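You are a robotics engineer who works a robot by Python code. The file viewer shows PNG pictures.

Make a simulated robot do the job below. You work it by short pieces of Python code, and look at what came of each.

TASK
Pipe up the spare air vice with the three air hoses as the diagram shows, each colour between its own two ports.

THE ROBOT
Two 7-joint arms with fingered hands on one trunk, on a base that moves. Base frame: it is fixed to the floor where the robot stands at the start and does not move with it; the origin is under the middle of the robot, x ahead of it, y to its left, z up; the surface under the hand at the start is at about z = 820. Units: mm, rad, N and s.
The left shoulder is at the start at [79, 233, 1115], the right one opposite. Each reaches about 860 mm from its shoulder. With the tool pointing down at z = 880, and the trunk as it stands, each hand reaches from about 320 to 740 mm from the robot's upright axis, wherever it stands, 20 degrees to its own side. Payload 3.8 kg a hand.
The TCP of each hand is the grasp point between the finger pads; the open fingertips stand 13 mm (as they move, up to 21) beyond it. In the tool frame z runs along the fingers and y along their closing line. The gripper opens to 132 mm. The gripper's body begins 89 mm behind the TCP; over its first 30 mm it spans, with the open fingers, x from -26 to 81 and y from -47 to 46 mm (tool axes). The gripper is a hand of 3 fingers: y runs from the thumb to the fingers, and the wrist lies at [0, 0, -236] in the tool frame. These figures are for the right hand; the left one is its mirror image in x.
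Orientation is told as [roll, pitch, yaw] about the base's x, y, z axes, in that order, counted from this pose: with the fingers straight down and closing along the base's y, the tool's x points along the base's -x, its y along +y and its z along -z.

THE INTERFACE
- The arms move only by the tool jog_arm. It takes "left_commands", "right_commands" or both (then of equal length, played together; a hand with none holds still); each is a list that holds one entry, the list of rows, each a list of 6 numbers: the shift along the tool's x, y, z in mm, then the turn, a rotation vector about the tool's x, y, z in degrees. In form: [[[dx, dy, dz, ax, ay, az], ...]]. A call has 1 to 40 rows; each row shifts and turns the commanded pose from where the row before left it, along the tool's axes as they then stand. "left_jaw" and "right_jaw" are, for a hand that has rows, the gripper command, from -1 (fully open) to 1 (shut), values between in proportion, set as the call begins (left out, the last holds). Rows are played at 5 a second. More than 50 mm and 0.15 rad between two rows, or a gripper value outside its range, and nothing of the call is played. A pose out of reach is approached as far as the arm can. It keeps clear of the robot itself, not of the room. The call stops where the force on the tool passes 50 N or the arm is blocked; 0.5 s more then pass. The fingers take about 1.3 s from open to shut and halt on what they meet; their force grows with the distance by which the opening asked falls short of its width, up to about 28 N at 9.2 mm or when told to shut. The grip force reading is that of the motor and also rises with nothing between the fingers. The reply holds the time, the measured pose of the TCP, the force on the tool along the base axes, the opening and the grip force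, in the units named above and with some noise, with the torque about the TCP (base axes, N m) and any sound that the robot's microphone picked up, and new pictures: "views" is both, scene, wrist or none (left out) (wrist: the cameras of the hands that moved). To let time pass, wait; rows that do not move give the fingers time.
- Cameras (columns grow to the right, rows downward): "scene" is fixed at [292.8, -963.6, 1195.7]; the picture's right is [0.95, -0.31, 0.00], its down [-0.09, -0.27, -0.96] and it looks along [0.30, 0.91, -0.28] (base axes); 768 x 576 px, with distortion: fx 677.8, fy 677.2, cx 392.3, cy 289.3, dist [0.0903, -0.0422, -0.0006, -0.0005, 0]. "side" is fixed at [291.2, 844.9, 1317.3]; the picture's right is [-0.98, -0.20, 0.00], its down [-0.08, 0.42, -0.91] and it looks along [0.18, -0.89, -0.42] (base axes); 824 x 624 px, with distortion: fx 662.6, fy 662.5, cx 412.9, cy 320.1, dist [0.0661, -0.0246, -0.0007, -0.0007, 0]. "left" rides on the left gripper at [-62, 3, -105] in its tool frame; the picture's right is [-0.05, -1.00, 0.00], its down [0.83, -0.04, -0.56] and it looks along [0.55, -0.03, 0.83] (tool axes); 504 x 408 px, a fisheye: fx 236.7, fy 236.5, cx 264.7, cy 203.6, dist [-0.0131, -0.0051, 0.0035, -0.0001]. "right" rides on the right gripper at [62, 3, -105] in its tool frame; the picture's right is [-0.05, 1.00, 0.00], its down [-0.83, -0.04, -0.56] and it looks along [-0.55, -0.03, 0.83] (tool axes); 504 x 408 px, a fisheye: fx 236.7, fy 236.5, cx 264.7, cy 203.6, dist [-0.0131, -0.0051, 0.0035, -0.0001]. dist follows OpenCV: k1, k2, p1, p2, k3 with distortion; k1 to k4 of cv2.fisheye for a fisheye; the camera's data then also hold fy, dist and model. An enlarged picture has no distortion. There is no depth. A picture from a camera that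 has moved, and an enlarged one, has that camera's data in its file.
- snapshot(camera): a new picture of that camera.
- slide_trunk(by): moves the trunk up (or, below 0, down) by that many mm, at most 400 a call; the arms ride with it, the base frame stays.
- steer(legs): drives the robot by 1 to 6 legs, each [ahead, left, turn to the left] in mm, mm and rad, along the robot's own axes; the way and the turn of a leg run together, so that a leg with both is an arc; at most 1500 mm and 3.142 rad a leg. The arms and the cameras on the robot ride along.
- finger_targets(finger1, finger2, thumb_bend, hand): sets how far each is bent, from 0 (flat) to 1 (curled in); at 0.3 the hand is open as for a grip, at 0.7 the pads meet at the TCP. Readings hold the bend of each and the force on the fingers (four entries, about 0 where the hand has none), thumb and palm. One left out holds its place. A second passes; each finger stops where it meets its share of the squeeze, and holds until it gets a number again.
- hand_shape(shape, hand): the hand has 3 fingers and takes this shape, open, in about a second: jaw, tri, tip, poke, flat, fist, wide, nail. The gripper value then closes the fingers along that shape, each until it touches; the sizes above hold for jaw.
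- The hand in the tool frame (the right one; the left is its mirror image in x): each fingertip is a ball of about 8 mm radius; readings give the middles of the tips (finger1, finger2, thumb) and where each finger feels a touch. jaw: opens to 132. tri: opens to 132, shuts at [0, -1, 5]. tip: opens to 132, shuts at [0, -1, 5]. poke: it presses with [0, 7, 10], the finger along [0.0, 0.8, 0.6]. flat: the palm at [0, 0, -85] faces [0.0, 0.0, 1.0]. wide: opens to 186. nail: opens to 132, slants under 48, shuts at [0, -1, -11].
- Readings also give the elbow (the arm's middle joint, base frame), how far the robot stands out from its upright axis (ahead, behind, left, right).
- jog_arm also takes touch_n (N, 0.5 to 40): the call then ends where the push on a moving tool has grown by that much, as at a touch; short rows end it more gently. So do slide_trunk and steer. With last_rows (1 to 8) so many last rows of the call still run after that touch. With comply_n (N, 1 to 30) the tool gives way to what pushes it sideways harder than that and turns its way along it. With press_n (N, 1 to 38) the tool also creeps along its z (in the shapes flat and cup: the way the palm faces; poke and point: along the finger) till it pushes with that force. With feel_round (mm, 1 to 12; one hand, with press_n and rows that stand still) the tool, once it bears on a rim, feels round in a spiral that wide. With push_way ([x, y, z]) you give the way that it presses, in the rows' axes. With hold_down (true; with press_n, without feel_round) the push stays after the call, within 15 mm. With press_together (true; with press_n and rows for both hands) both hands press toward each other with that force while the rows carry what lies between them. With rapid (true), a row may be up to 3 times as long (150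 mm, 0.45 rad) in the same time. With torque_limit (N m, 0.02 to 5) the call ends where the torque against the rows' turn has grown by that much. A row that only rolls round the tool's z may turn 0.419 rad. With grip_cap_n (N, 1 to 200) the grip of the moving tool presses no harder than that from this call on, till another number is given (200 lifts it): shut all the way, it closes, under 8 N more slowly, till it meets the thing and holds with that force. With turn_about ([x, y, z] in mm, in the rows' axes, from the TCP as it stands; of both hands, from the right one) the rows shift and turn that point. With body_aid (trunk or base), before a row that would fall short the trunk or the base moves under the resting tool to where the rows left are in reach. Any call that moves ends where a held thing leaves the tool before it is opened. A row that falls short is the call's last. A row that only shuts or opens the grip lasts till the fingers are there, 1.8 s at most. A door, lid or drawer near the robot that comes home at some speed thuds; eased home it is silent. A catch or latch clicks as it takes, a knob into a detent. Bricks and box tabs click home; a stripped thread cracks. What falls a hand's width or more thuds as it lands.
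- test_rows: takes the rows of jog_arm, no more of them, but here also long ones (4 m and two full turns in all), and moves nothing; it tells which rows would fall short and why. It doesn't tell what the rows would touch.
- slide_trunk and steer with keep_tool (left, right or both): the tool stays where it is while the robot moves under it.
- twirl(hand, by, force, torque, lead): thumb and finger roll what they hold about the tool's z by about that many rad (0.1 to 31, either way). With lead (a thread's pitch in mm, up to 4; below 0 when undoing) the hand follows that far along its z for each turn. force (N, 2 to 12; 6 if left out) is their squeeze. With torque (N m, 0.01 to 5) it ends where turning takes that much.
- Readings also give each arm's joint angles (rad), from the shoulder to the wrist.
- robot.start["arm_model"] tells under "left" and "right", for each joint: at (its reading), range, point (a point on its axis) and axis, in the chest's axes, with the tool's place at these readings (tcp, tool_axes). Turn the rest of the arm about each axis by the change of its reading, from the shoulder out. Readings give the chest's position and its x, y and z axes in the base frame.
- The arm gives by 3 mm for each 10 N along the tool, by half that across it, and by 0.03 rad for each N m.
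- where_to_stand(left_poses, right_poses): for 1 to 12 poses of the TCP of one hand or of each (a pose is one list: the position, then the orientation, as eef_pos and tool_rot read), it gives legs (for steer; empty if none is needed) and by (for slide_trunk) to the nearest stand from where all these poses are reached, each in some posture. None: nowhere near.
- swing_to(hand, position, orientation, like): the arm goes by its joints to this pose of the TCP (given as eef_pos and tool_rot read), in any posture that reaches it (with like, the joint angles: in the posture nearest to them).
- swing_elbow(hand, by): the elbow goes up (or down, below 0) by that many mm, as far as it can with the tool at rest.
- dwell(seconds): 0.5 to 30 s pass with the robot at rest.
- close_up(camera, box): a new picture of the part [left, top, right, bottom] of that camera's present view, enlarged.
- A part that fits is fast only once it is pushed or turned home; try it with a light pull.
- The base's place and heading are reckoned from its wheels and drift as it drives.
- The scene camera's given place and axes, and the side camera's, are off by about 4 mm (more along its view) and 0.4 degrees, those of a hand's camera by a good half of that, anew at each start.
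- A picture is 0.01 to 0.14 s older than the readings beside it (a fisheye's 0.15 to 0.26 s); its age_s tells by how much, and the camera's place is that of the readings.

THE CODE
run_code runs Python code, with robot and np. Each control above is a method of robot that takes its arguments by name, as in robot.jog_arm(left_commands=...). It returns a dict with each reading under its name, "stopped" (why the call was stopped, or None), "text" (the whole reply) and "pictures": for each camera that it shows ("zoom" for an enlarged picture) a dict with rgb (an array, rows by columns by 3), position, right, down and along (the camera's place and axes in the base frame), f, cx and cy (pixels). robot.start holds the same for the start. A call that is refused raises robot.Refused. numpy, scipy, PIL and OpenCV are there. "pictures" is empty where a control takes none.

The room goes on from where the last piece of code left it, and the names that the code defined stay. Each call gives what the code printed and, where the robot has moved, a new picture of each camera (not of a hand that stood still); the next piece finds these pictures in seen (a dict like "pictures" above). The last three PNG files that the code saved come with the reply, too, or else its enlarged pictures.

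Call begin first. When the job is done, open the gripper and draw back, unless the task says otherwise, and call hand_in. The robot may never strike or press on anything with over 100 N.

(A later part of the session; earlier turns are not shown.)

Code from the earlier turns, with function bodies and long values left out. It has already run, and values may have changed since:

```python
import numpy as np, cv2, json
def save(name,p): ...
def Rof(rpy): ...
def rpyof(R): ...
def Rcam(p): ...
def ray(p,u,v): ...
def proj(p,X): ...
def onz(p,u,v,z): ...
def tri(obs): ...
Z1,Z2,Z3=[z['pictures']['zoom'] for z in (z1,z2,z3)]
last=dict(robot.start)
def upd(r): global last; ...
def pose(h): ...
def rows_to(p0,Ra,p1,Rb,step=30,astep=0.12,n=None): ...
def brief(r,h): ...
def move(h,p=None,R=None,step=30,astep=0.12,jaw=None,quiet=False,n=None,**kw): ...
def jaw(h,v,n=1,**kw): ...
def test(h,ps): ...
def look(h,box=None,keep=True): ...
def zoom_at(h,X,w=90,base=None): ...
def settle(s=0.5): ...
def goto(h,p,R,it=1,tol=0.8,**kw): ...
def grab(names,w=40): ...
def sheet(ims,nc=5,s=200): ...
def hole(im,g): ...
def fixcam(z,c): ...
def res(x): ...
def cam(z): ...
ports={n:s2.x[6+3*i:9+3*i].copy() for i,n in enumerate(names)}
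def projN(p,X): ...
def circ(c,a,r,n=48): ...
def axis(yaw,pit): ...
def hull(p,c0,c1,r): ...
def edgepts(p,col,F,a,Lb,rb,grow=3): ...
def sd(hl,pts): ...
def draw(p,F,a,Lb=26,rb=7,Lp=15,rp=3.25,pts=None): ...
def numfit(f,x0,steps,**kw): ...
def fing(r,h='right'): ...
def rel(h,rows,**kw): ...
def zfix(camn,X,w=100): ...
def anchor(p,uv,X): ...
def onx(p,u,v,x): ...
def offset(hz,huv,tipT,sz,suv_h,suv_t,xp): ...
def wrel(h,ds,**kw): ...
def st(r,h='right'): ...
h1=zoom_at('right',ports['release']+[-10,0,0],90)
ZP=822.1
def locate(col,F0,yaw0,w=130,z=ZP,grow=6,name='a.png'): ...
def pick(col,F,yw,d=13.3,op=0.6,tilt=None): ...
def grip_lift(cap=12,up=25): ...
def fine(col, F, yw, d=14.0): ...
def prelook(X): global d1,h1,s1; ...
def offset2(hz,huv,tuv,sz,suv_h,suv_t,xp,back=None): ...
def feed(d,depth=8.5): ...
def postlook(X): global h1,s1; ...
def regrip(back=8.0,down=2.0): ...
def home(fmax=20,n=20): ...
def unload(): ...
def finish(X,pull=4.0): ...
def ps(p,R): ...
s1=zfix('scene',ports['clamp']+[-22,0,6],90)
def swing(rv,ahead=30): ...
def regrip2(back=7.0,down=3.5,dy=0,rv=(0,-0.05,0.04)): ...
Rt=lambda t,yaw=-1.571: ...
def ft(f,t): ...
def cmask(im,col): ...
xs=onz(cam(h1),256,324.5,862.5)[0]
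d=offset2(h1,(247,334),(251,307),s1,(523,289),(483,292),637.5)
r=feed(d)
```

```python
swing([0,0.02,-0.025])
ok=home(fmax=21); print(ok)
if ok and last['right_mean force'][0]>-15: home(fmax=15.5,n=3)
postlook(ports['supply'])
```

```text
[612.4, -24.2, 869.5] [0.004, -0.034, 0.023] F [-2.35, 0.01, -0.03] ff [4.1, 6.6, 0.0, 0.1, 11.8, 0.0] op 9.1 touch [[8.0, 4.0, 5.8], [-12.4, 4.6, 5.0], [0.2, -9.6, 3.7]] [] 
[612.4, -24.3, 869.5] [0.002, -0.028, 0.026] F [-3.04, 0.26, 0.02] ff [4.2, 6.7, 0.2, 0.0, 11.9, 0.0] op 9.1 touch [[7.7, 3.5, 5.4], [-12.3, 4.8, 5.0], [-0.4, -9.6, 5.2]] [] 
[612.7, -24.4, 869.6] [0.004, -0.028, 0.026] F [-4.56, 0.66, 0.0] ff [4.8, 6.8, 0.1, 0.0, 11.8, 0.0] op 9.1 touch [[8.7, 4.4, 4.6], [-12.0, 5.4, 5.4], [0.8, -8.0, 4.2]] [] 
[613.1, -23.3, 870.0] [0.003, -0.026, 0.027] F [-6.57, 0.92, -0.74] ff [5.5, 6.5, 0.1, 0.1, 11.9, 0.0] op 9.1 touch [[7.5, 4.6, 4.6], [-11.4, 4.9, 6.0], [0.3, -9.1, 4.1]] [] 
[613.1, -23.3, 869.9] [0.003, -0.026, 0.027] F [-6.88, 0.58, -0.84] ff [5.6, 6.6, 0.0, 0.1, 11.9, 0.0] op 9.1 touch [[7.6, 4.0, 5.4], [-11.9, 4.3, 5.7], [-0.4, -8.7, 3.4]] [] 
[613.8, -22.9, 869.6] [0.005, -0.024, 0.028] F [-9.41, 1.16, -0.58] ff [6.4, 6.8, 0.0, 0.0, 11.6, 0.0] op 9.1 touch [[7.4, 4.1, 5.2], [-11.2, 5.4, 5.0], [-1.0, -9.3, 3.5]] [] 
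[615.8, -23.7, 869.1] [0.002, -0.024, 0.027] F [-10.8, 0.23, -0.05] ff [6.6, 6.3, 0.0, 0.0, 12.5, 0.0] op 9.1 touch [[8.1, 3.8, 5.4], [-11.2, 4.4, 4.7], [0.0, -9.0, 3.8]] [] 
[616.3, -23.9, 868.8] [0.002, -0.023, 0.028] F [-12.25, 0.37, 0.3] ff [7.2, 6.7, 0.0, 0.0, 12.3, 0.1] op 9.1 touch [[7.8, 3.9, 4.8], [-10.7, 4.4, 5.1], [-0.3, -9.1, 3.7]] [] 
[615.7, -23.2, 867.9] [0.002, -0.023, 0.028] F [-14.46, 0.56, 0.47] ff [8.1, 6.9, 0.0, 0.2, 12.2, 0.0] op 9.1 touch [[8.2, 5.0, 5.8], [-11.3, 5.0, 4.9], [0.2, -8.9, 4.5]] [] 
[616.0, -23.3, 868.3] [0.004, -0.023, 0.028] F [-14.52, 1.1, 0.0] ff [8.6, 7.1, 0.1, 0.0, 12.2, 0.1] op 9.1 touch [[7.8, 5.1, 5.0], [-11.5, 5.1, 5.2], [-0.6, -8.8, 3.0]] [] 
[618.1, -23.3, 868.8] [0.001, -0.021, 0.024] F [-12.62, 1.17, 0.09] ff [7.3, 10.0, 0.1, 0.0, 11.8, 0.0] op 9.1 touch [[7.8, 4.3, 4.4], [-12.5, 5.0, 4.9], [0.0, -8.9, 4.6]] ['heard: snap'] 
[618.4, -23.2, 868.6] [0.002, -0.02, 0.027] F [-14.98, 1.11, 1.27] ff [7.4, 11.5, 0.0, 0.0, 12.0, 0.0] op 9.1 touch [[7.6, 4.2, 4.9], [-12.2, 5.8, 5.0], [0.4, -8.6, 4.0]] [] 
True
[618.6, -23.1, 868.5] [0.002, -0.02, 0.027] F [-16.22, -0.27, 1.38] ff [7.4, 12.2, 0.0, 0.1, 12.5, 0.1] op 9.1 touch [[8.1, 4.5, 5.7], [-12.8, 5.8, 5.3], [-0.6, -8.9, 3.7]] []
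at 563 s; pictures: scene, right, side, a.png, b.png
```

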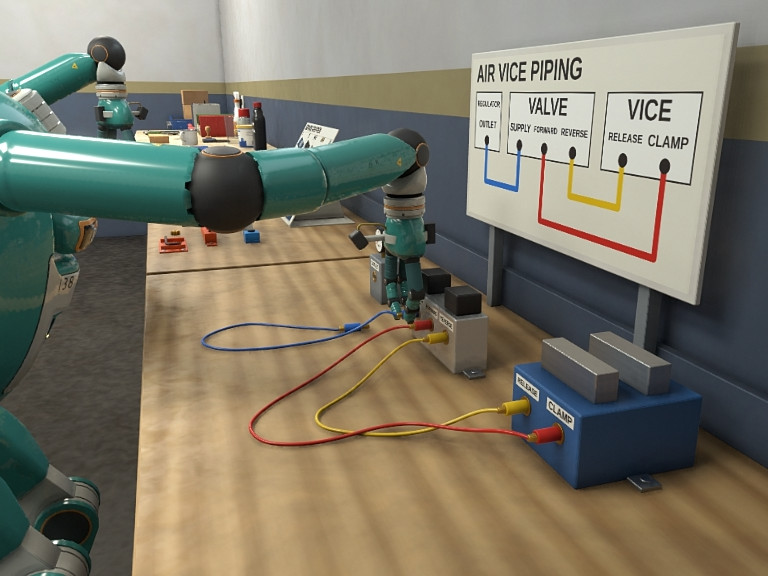

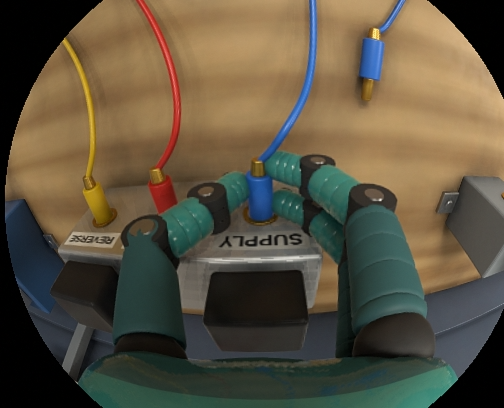

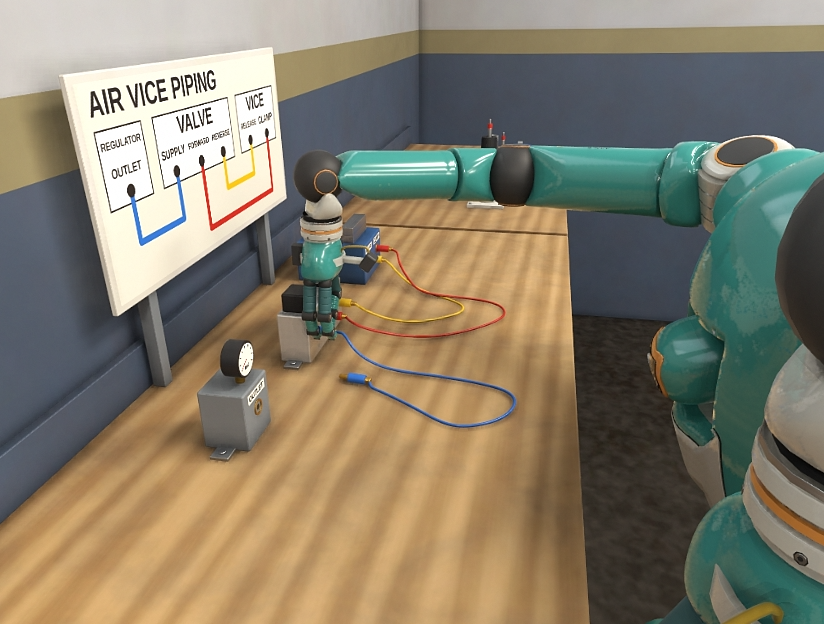

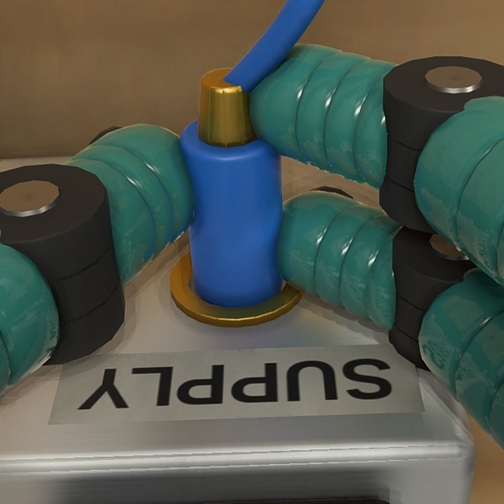

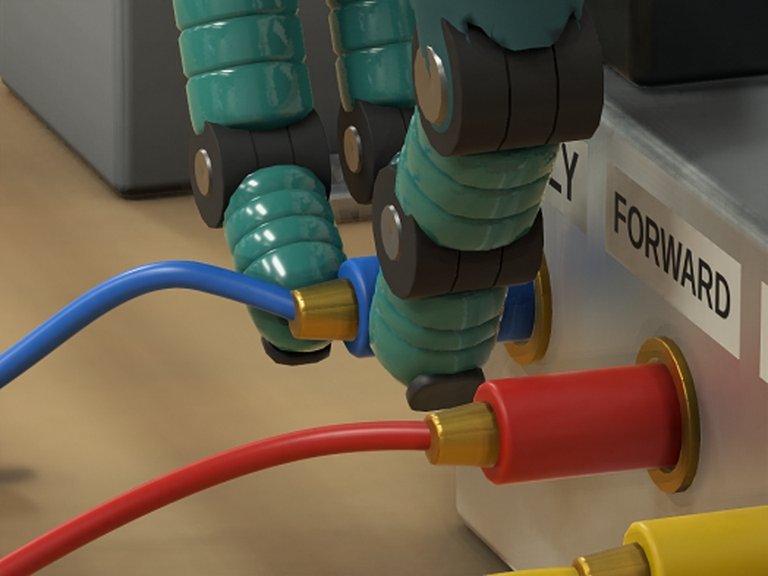

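```python
w=look('right'); wc=cam(w); f_=onz(wc,370,78,ZP); b_=onz(wc,373,40,ZP); yw0=float(np.arctan2(*(f_-b_)[[1,0]])); print(f_,b_,yw0)
finish(ports['supply']+[0,0,0],pull=3)
save('a.png',zoom_at('right',[627,-25,862],90))
```

```text
[560.97  45.86 822.1 ] [534.58  46.8  822.1 ] -0.03552650984389797
[617.8, -23.3, 868.6] [0.001, -0.031, 0.022] F [-0.5, 1.33, 0.01] ff [5.1, 8.9, 0.1, 0.0, 11.8, 0.0] op 9.0 touch [[7.9, 3.5, 4.4], [-12.0, 4.4, 5.1], [0.5, -9.6, 3.4]] [] 
[617.6, -23.3, 868.7] [0.002, -0.03, 0.021] F [3.32, 1.36, -0.41] ff [5.0, 8.5, 0.0, 0.0, 11.5, 0.0] op 9.0 touch [[8.5, 3.4, 4.2], [-12.4, 5.1, 5.3], [0.4, -9.7, 3.8]] [] 
[617.7, -23.3, 868.7] [0.001, -0.029, 0.022] F [1.1, 0.42, -0.04] ff [5.0, 8.5, 0.0, 0.0, 12.2, 0.1] op 9.0 touch [[9.0, 3.0, 4.2], [-11.7, 4.8, 4.6], [0.1, -9.5, 4.6]] [] 
[617.6, -24.3, 869.7] [0.001, -0.028, 0.02] F [-0.16, 0.02, -0.11] ff [0.1, 0.5, 0.0, 0.0, 0.0, 0.0] op 23.7 touch [None, [-18.2, 22.6, 2.9], None] [] 
[608.1, -23.5, 902.4] [0.001, -0.028, 0.018] F [-0.01, 0.16, -0.12] ff [0.0, 0.0, 0.0, 0.0, 0.0, 0.0] op 24.0 touch None []
at 574 s; pictures: scene, right, side, b.png, c.png, a.png
```

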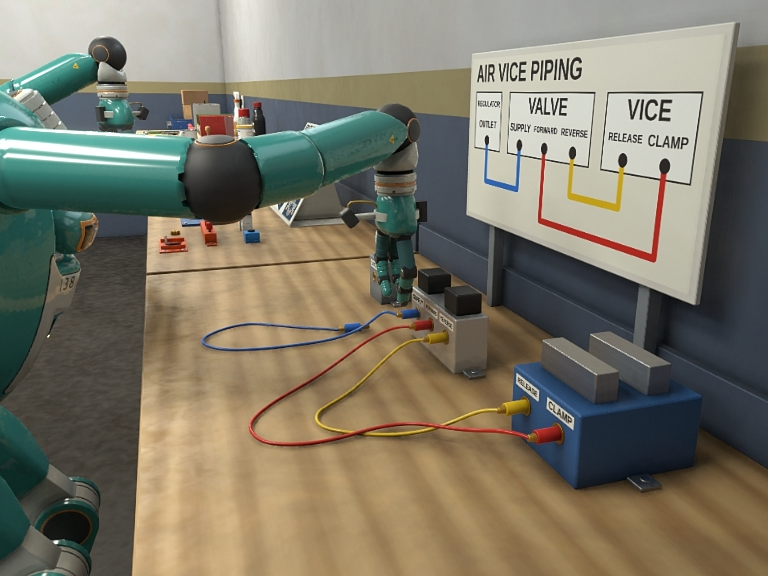

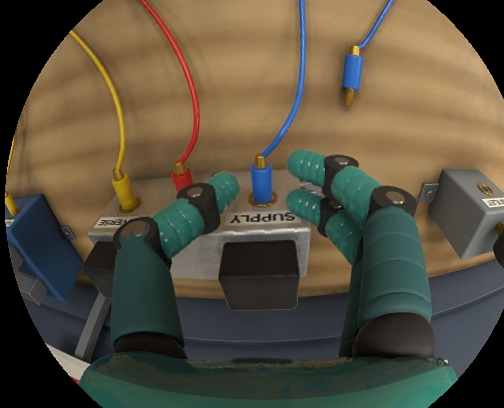

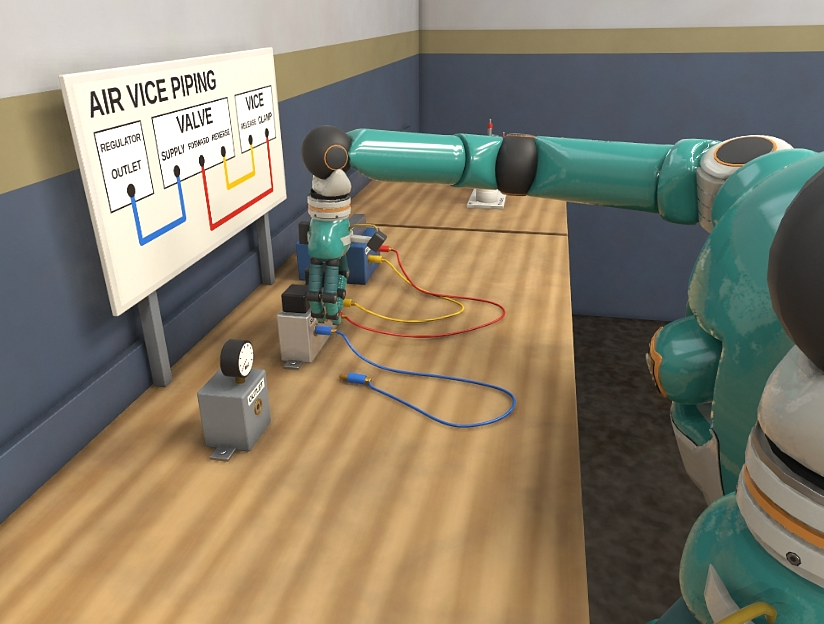

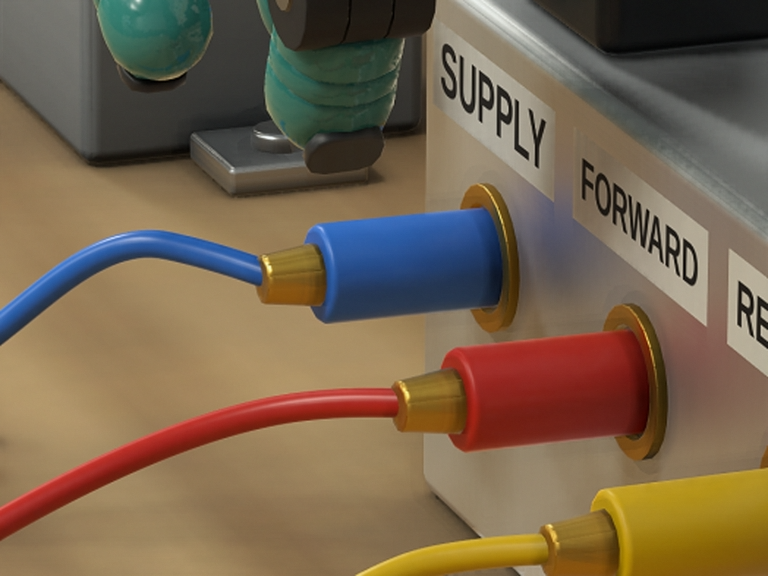

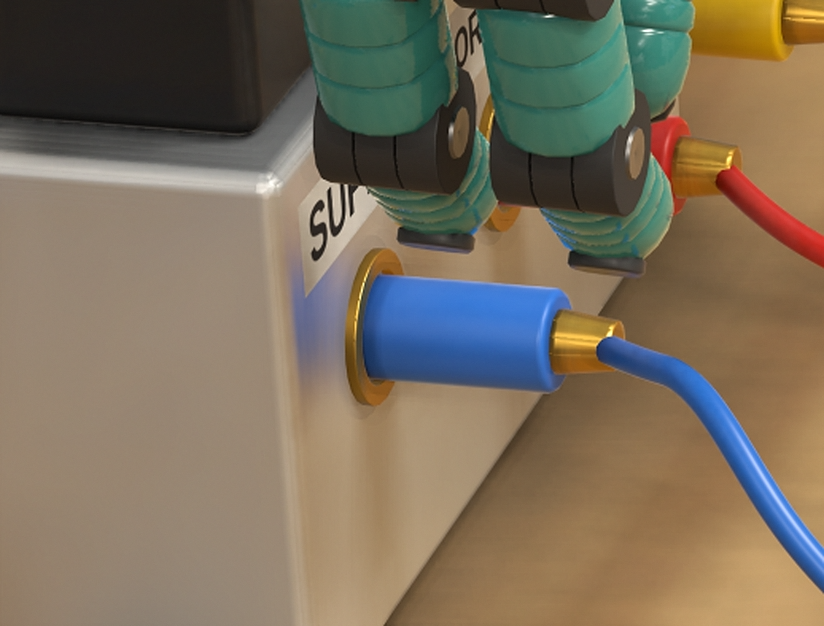

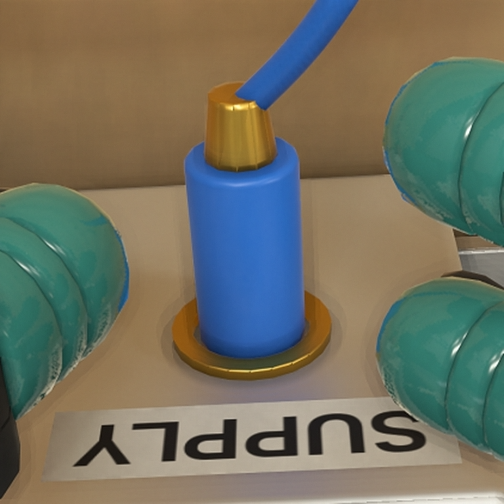

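```python
goto('right',[570,20,910],Rof([0,0,0]),it=0)
goto('right',[546,48,880],Rof([0,0,yw0]),it=0,jaw=0.6)
F,yw=locate('b',f_,yw0,w=130,grow=8)
F,yw=pick('b',F,yw,d=14.8,op=0.64)
F,yw=fine('b',F,yw,d=14.8)
c=grip_lift(cap=12)
```

```text
right t 575.8 pos [569.9, 19.5, 911.1] rot [0.001, 0.004, 0.004] F [-0.3, 0.2, -0.4] open 24.3 gf 0.0 stop None
right t 577.0 pos [544.1, 49.0, 880.2] rot [-0.001, -0.005, -0.037] F [0.4, -0.5, -0.5] open 26.3 gf 0.1 stop None
plug [563.13  42.41 822.1 ] yaw -0.073 res 0.8461073570916873
right t 579.5 pos [548.2, 44.1, 846.2] rot [0.001, 0.003, -0.073] F [0.1, 0.4, 0.1] open 24.8 gf 0.3 stop None
plug [563.59  43.59 822.1 ] yaw -0.075 res 0.8220788477414744
[548.3, 46.5, 834.8] [-0.001, -0.006, -0.074] F [-0.1, 0.2, 1.2] ff [1.6, 0.0, 0.1, 0.1, 0.1, 0.0] op 23.9 touch [[13.9, 18.7, 15.1], None, None] [] stopped in row 11 (right hand): the force on the tool changed by as much as was asked; the commanded pose now lies on the row's line, as far along as the tool got
[548.3, 46.2, 834.6] [0.001, -0.005, -0.074] F [-0.13, 0.16, 1.2] ff [1.2, 0.1, 0.0, 0.0, 0.0, 0.0] op 24.5 touch [[14.9, 19.0, 13.7], None, None] [] 
plug [563.64  42.67 821.9 ] yaw -0.072 res 1.4306599786812224
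front in tool [-15.5   -2.4   12.78] err [-0.7  -1.63  0.  ] ang -0.002
[550.1, 43.3, 835.3] [0.001, -0.008, -0.074] F [-0.14, -0.51, 1.16] ff [1.3, 0.1, 0.0, 0.0, 0.0, 0.1] op 24.3 touch [[13.8, 19.2, 15.1], None, None] [] 
plug [564.39  41.72 822.6 ] yaw -0.071 res 1.5385208170728162
front in tool [-14.27  -0.53  12.81] err [0.53 0.22 0.  ] ang -0.003
[549.8, 42.9, 835.0] [0.001, -0.008, -0.074] F [0.13, 0.54, 1.33] ff [5.0, 4.7, 0.1, 0.0, 9.3, 0.1] op 10.8 touch [[11.2, 5.7, 6.7], [-11.9, 6.4, 6.7], [-0.6, -7.1, 5.6]] [] 
[549.7, 44.2, 858.7] [0.001, -0.008, -0.074] F [-0.05, 0.28, -0.12] ff [4.7, 4.4, 0.0, 0.0, 9.1, 0.1] op 10.5 touch [[11.4, 6.6, 7.1], [-11.5, 6.3, 7.3], [0.3, -7.2, 6.3]] [] 
[[11.6, 12.1, 5.4], [-10.9, 12.3, 5.1], [-0.1, -13.4, 4.4]]
at 590 s; pictures: scene, right, side, a.png, b.png
```

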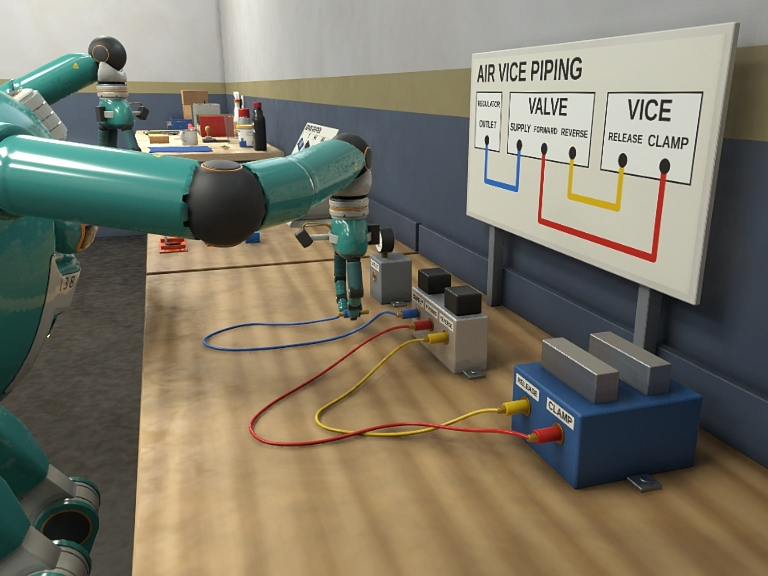

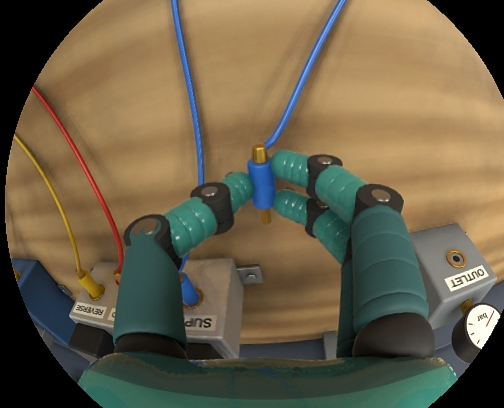

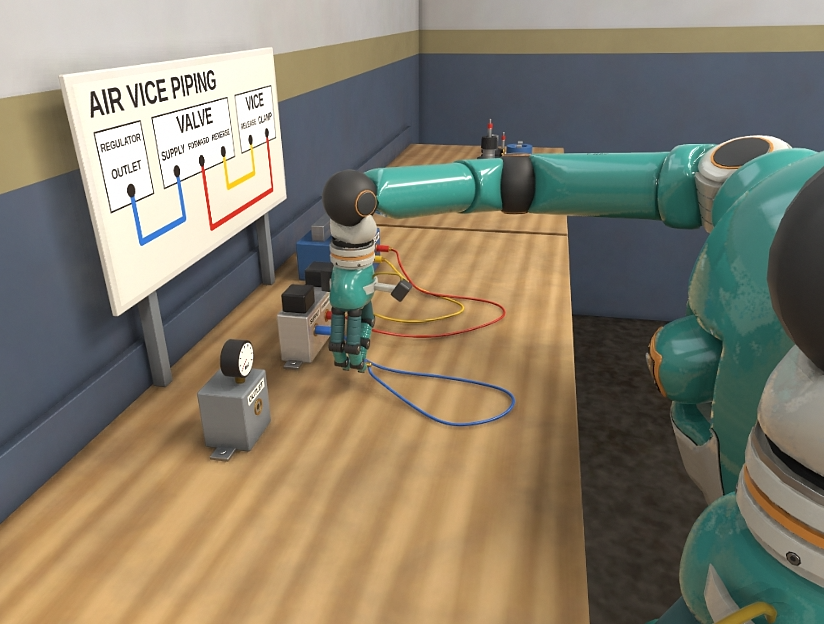

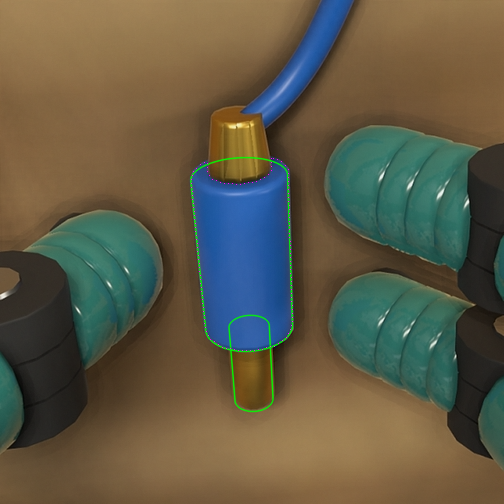

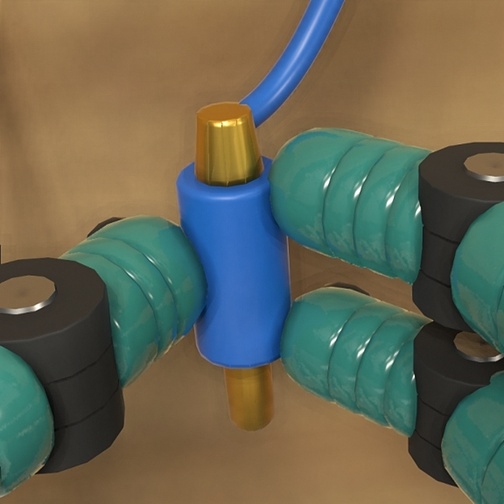

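```python
w=look('right'); Ho=onz(cam(w),456,258.5,861.9); print(Ho)
print(test('right',[([560,150,880],Rof([0,0,0])),([620,Ho[1],869],Rof([0,0,0]))]).split('\n')[0])
goto('right',[560,150,880],Rof([0,0,0]),it=0,step=12)
r=goto('right',[585,Ho[1]+1,873],Rof([0,0,0]),it=0,step=8); st(r)
ports['outlet']=np.array([631,187,862.])
prelook(ports['outlet']+[-8,0,0])
save('c.png',zfix('side',ports['outlet']+[-10,0,60],200))
```

```text
[631.65 200.9  861.9 ]
every row is in reach
right t 592.9 pos [560.3, 148.7, 879.0] rot [-0.002, 0.003, 0.003] F [-0.2, 0.5, -1.2] open 10.1 gf 12.5 stop None
right t 595.2 pos [583.6, 200.0, 873.9] rot [-0.002, 0.003, 0.003] F [-0.2, 0.1, -0.1] open 10.1 gf 12.1 stop None
[583.6, 200.0, 873.9] [-0.002, 0.003, 0.003] F [0.12, -0.26, -0.39] ff [4.6, 4.8, 0.0, 0.0, 9.6, 0.1] op 10.1 touch [[10.5, 6.5, 6.8], [-12.6, 6.3, 6.7], [-0.8, -6.9, 5.4]] []
at 595 s; pictures: scene, right, side, a.png, b.png, c.png
```

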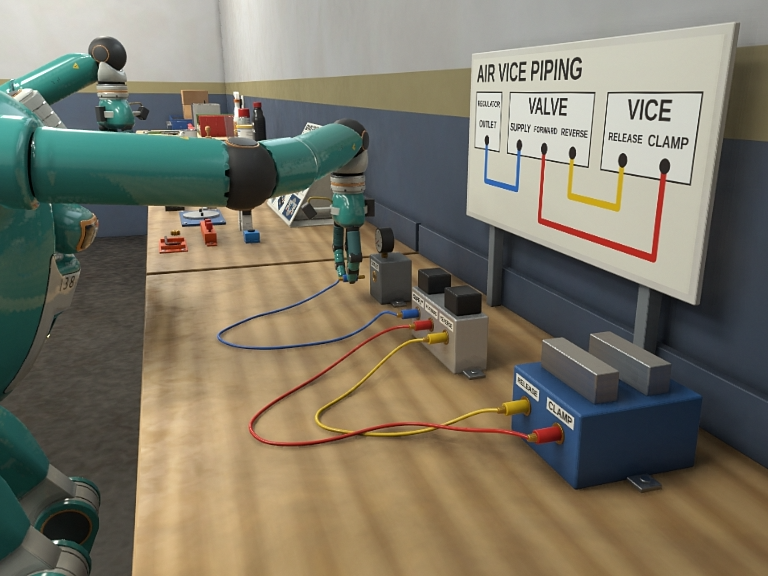

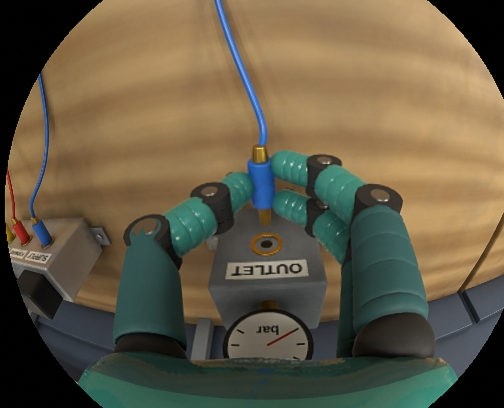

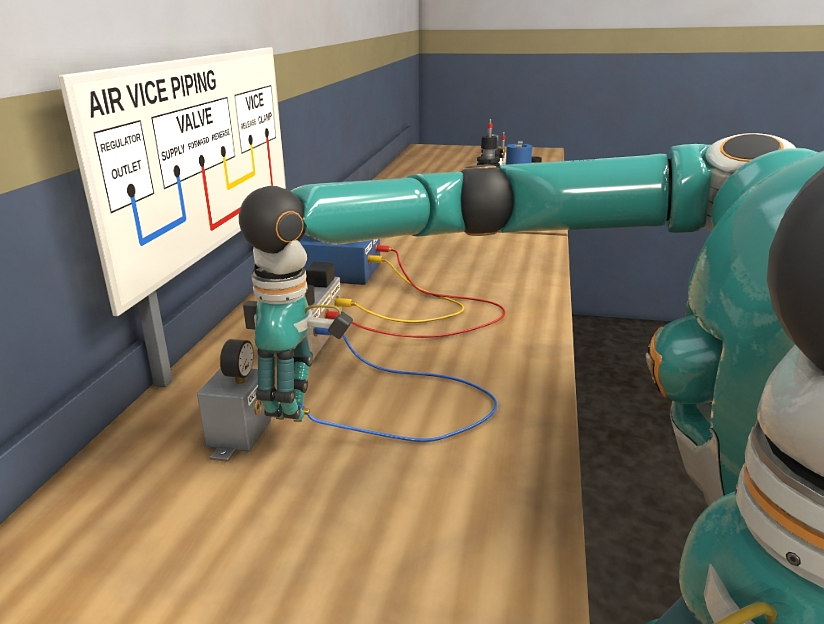

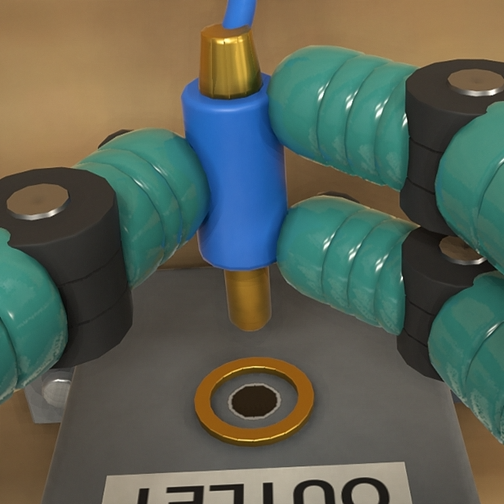

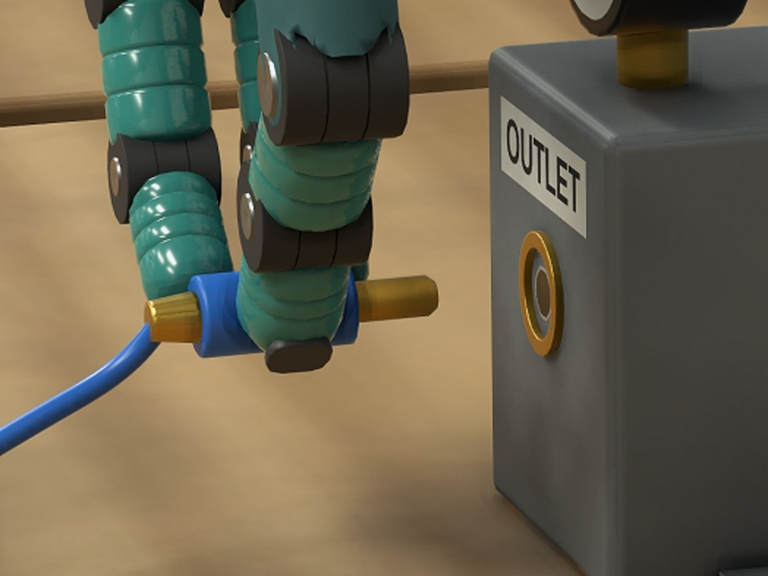

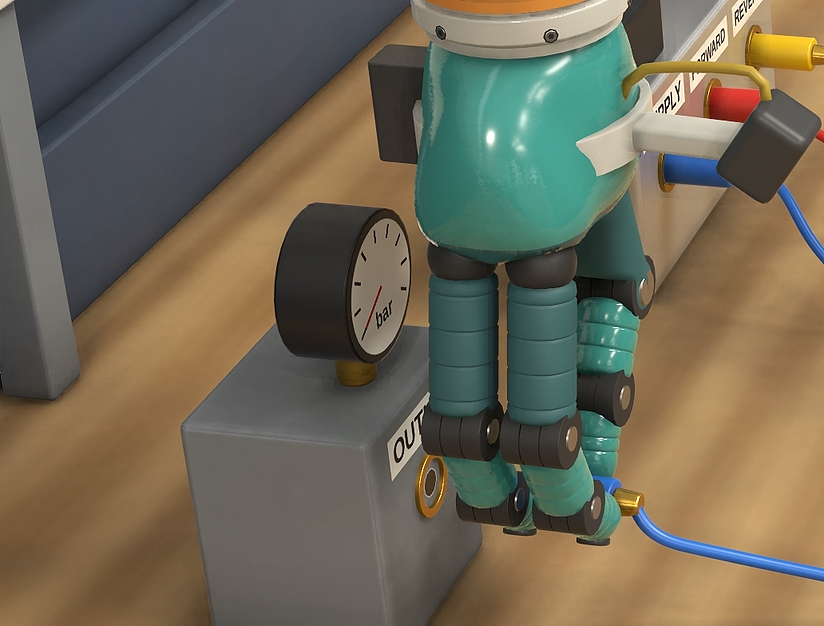

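```python
print('gauge face',tri([(Z1,204,95),(Z3,318.5,318)]),'top of face',tri([(Z1,205,57),(Z3,322,273)]))
xo=onz(cam(h1),254.5,401,862)[0]; print(xo)
d=offset2(h1,(254.5,401),(249.5,318),s1,(543,292),(431,295),xo,((226,36),(151,321)))
r=wrel('right',[[(d[0]-6)/3,d[1]/3,d[2]/3]]*3+[[0,0,0]]*3); st(r)
postlook(ports['outlet']); save('c.png',zfix('scene',ports['outlet']+[-10,0,75],100))
```

```text
gauge face (array([636.93, 180.31, 934.67]), [5.7, 5.7]) top of face (array([635.57, 175.7 , 956.3 ]), [6.9, 6.9])
630.0101836323065
hole [630.01 198.94 862.  ] hole-tip [19.55 -0.07 -1.14] [0.0, 0.0] tip in tool [-26.89  -1.05  10.68]
len 48.19189147239134 axis% [99.99  1.61  0.21] [0.3, 0.3]
[598.7, 202.8, 871.5] [-0.002, 0.003, 0.003] F [-0.26, 0.13, -0.23] ff [4.6, 4.8, 0.0, 0.0, 9.5, 0.0] op 10.1 touch [[11.1, 6.5, 6.9], [-12.1, 5.5, 6.0], [-0.7, -6.9, 6.4]] []
at 597 s; pictures: scene, right, side, a.png, b.png, c.png
```

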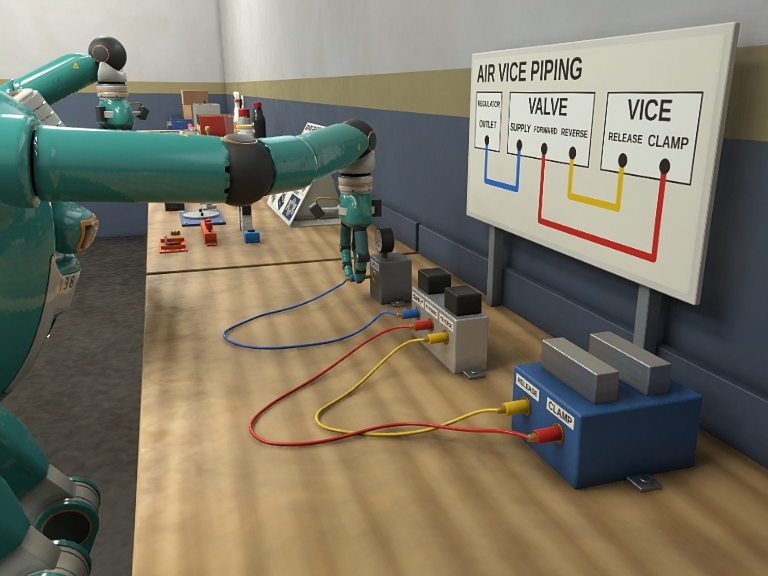

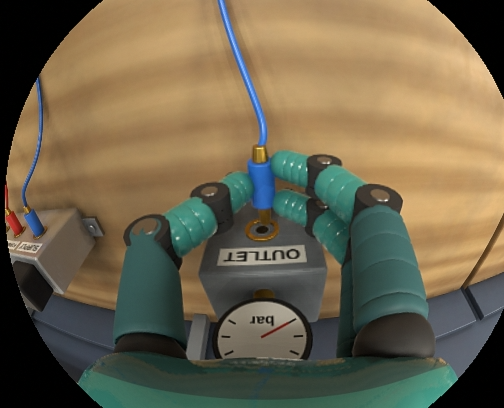

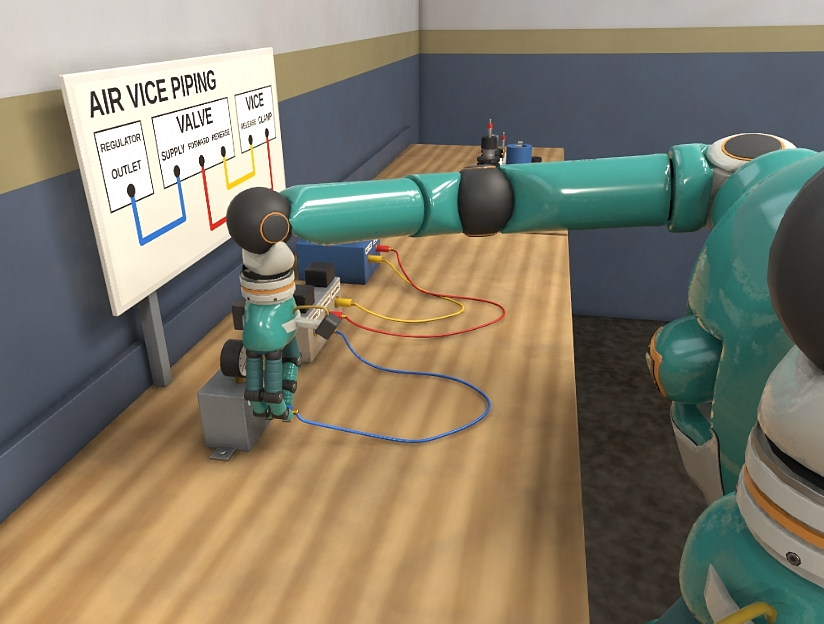

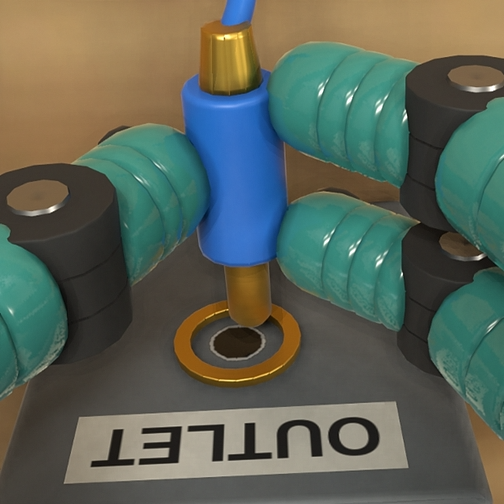

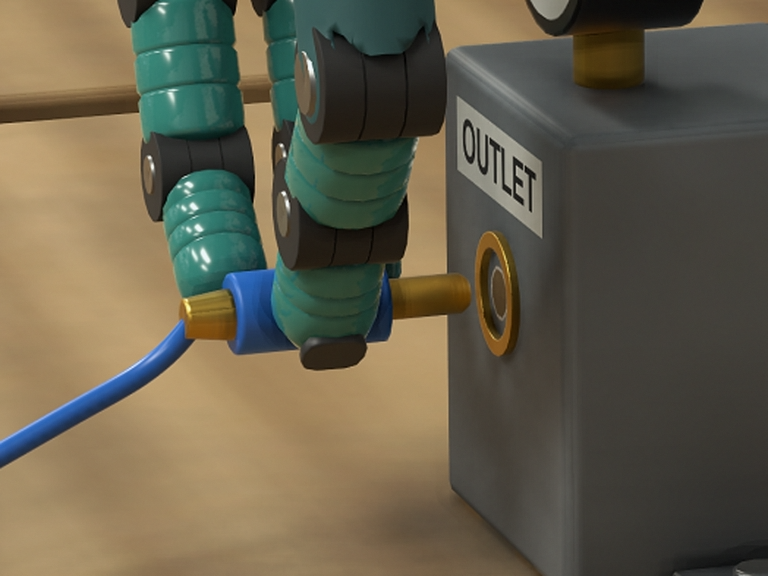

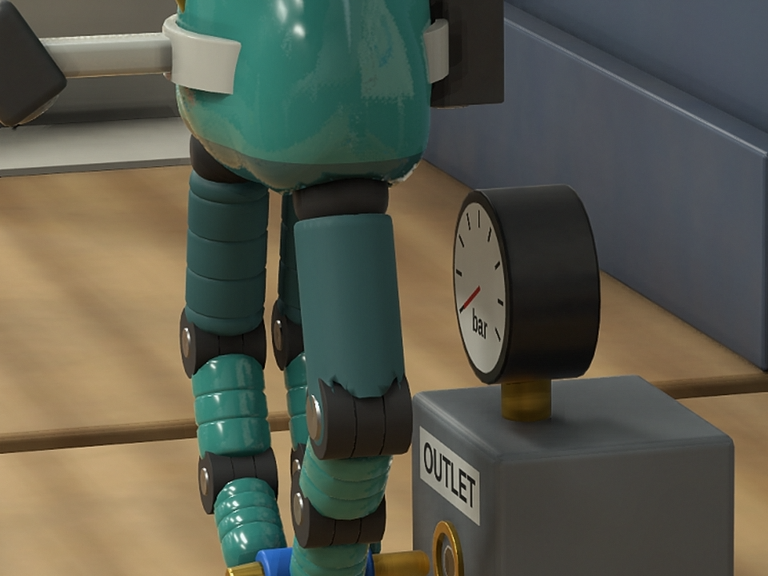

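```python
d=offset2(h1,(238,342.5),(249.5,314),s1,(499,292),(463,293),631)
swing([0,0,-0.012],ahead=27)
r=wrel('right',[[0,d[1],d[2]]]+[[0,0,0]]*3); st(r)
postlook(ports['outlet'])
```

```text
hole [631.   199.62 861.44] hole-tip [ 5.69 -2.21  0.27] [0.0, 0.0] tip in tool [-26.64  -1.03  10.25]
[598.2, 203.0, 871.3] [-0.001, 0.001, -0.015] F [-0.07, -0.01, -0.34] ff [4.5, 4.8, 0.1, 0.0, 9.5, 0.1] op 10.1 touch [[10.6, 5.8, 7.7], [-11.9, 6.9, 6.0], [0.4, -6.9, 5.7]] [] 
[597.6, 201.1, 873.9] [-0.001, 0.001, -0.013] F [0.05, -0.15, -0.15] ff [4.6, 4.8, 0.0, 0.0, 9.5, 0.0] op 10.1 touch [[11.1, 5.6, 7.3], [-11.7, 6.3, 6.1], [0.0, -6.5, 6.0]] []
at 599 s; pictures: scene, side, a.png, b.png
```

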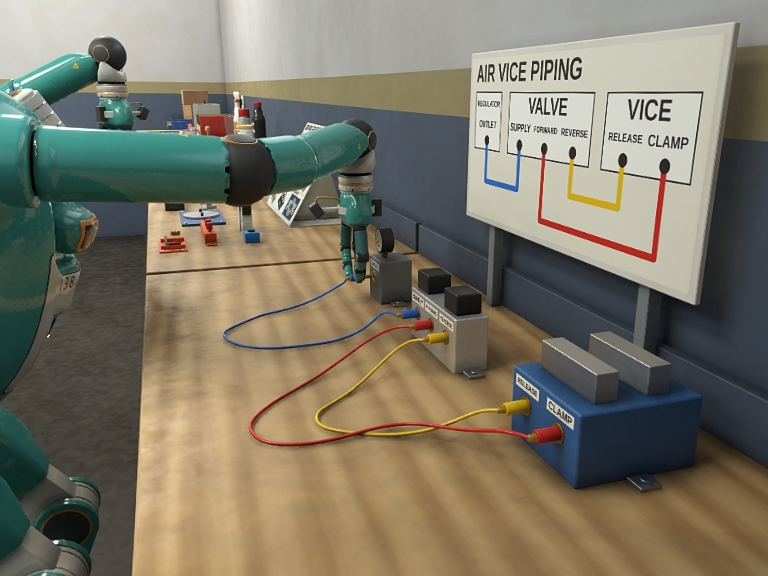

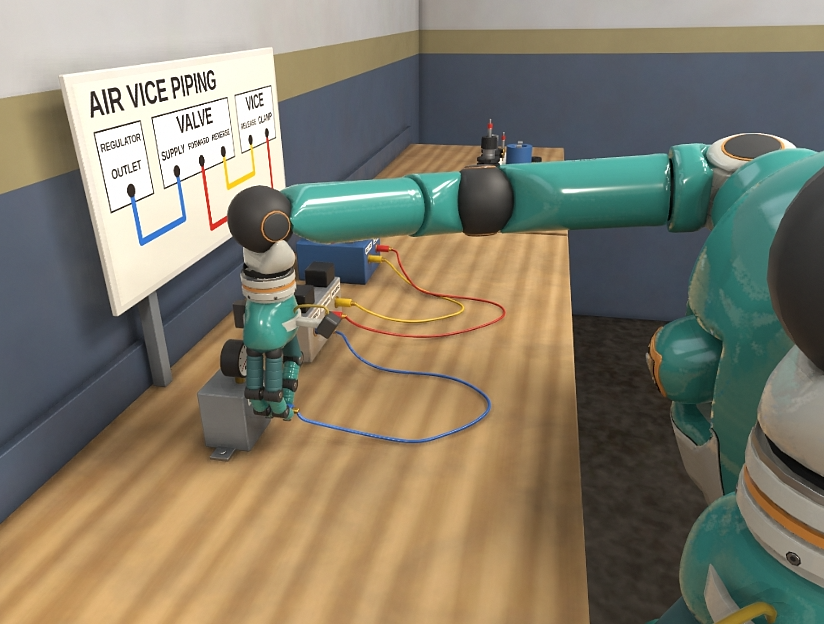

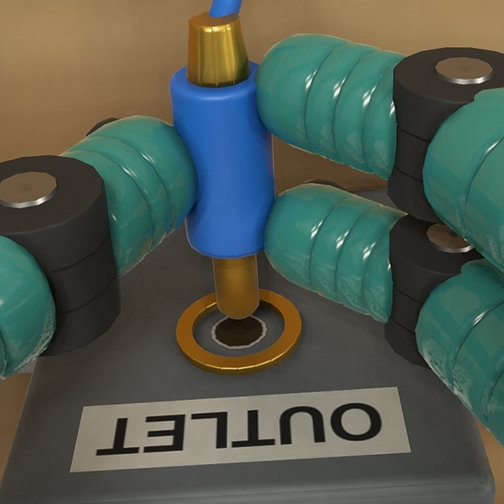

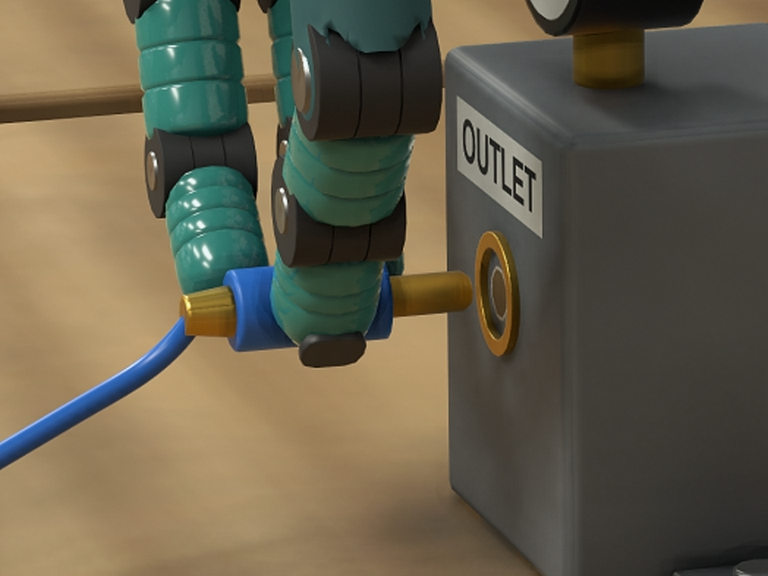

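```python
d=offset2(h1,(239,331.5),(238,306),s1,(499,292),(464,290),630.5)
r=feed(d); postlook(ports['outlet']); save('c.png',zfix('scene',ports['outlet']+[-10,0,75],100))
```

```text
hole [630.5  199.59 862.64] hole-tip [ 6.08 -0.22 -0.81] [0.0, 0.0] tip in tool [-26.85  -0.93  10.43]
[606.0, 200.6, 872.4] [-0.003, 0.001, -0.015] F [-0.69, -0.14, -0.11] ff [5.2, 4.4, 0.0, 0.0, 10.1, 0.0] op 10.8 touch [[11.3, 6.1, 7.7], [-11.7, 6.0, 6.0], [-0.3, -6.8, 5.7]] [] 
[607.8, 201.1, 872.9] [-0.003, 0.003, -0.013] F [-2.08, -0.99, -0.2] ff [5.3, 4.0, 0.0, 0.0, 10.1, 0.0] op 10.8 touch [[10.8, 6.1, 7.1], [-12.3, 6.3, 6.0], [0.2, -6.2, 5.3]] [] 
[608.7, 199.6, 871.4] [-0.001, 0.003, -0.013] F [-3.58, -0.41, 0.49] ff [5.2, 4.7, 0.0, 0.1, 10.2, 0.1] op 10.9 touch [[11.1, 6.0, 7.8], [-11.6, 5.7, 6.2], [-0.2, -7.0, 4.9]] [] 
[609.8, 200.4, 872.4] [-0.001, 0.003, -0.013] F [-5.23, -1.0, 0.35] ff [4.7, 4.3, 0.1, 0.1, 9.7, 0.0] op 10.0 touch [[10.9, 6.1, 7.2], [-12.4, 6.1, 5.9], [-0.8, -6.8, 6.2]] [] 
[609.8, 200.5, 872.3] [-0.001, 0.003, -0.013] F [-5.22, -0.62, 0.44] ff [4.5, 4.4, 0.0, 0.0, 9.6, 0.1] op 10.0 touch [[10.1, 5.6, 7.1], [-12.1, 6.0, 7.1], [-0.2, -6.9, 5.4]] [] 
[610.7, 201.6, 873.4] [-0.004, 0.003, -0.009] F [-6.91, -1.15, 0.07] ff [4.5, 8.1, 0.0, 0.1, 9.7, 0.0] op 9.9 touch [[10.9, 5.6, 6.3], [-12.2, 6.0, 6.4], [-0.6, -6.6, 6.0]] [] 
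[611.0, 201.9, 873.5] [-0.004, 0.003, -0.007] F [-9.34, -1.3, -0.5] ff [4.5, 10.1, 0.0, 0.0, 10.0, 0.0] op 10.1 touch [[10.1, 5.9, 6.6], [-19.4, 33.0, -17.1], [0.1, -7.5, 6.6]] []
at 607 s; pictures: scene, right, side, a.png, b.png, c.png
```

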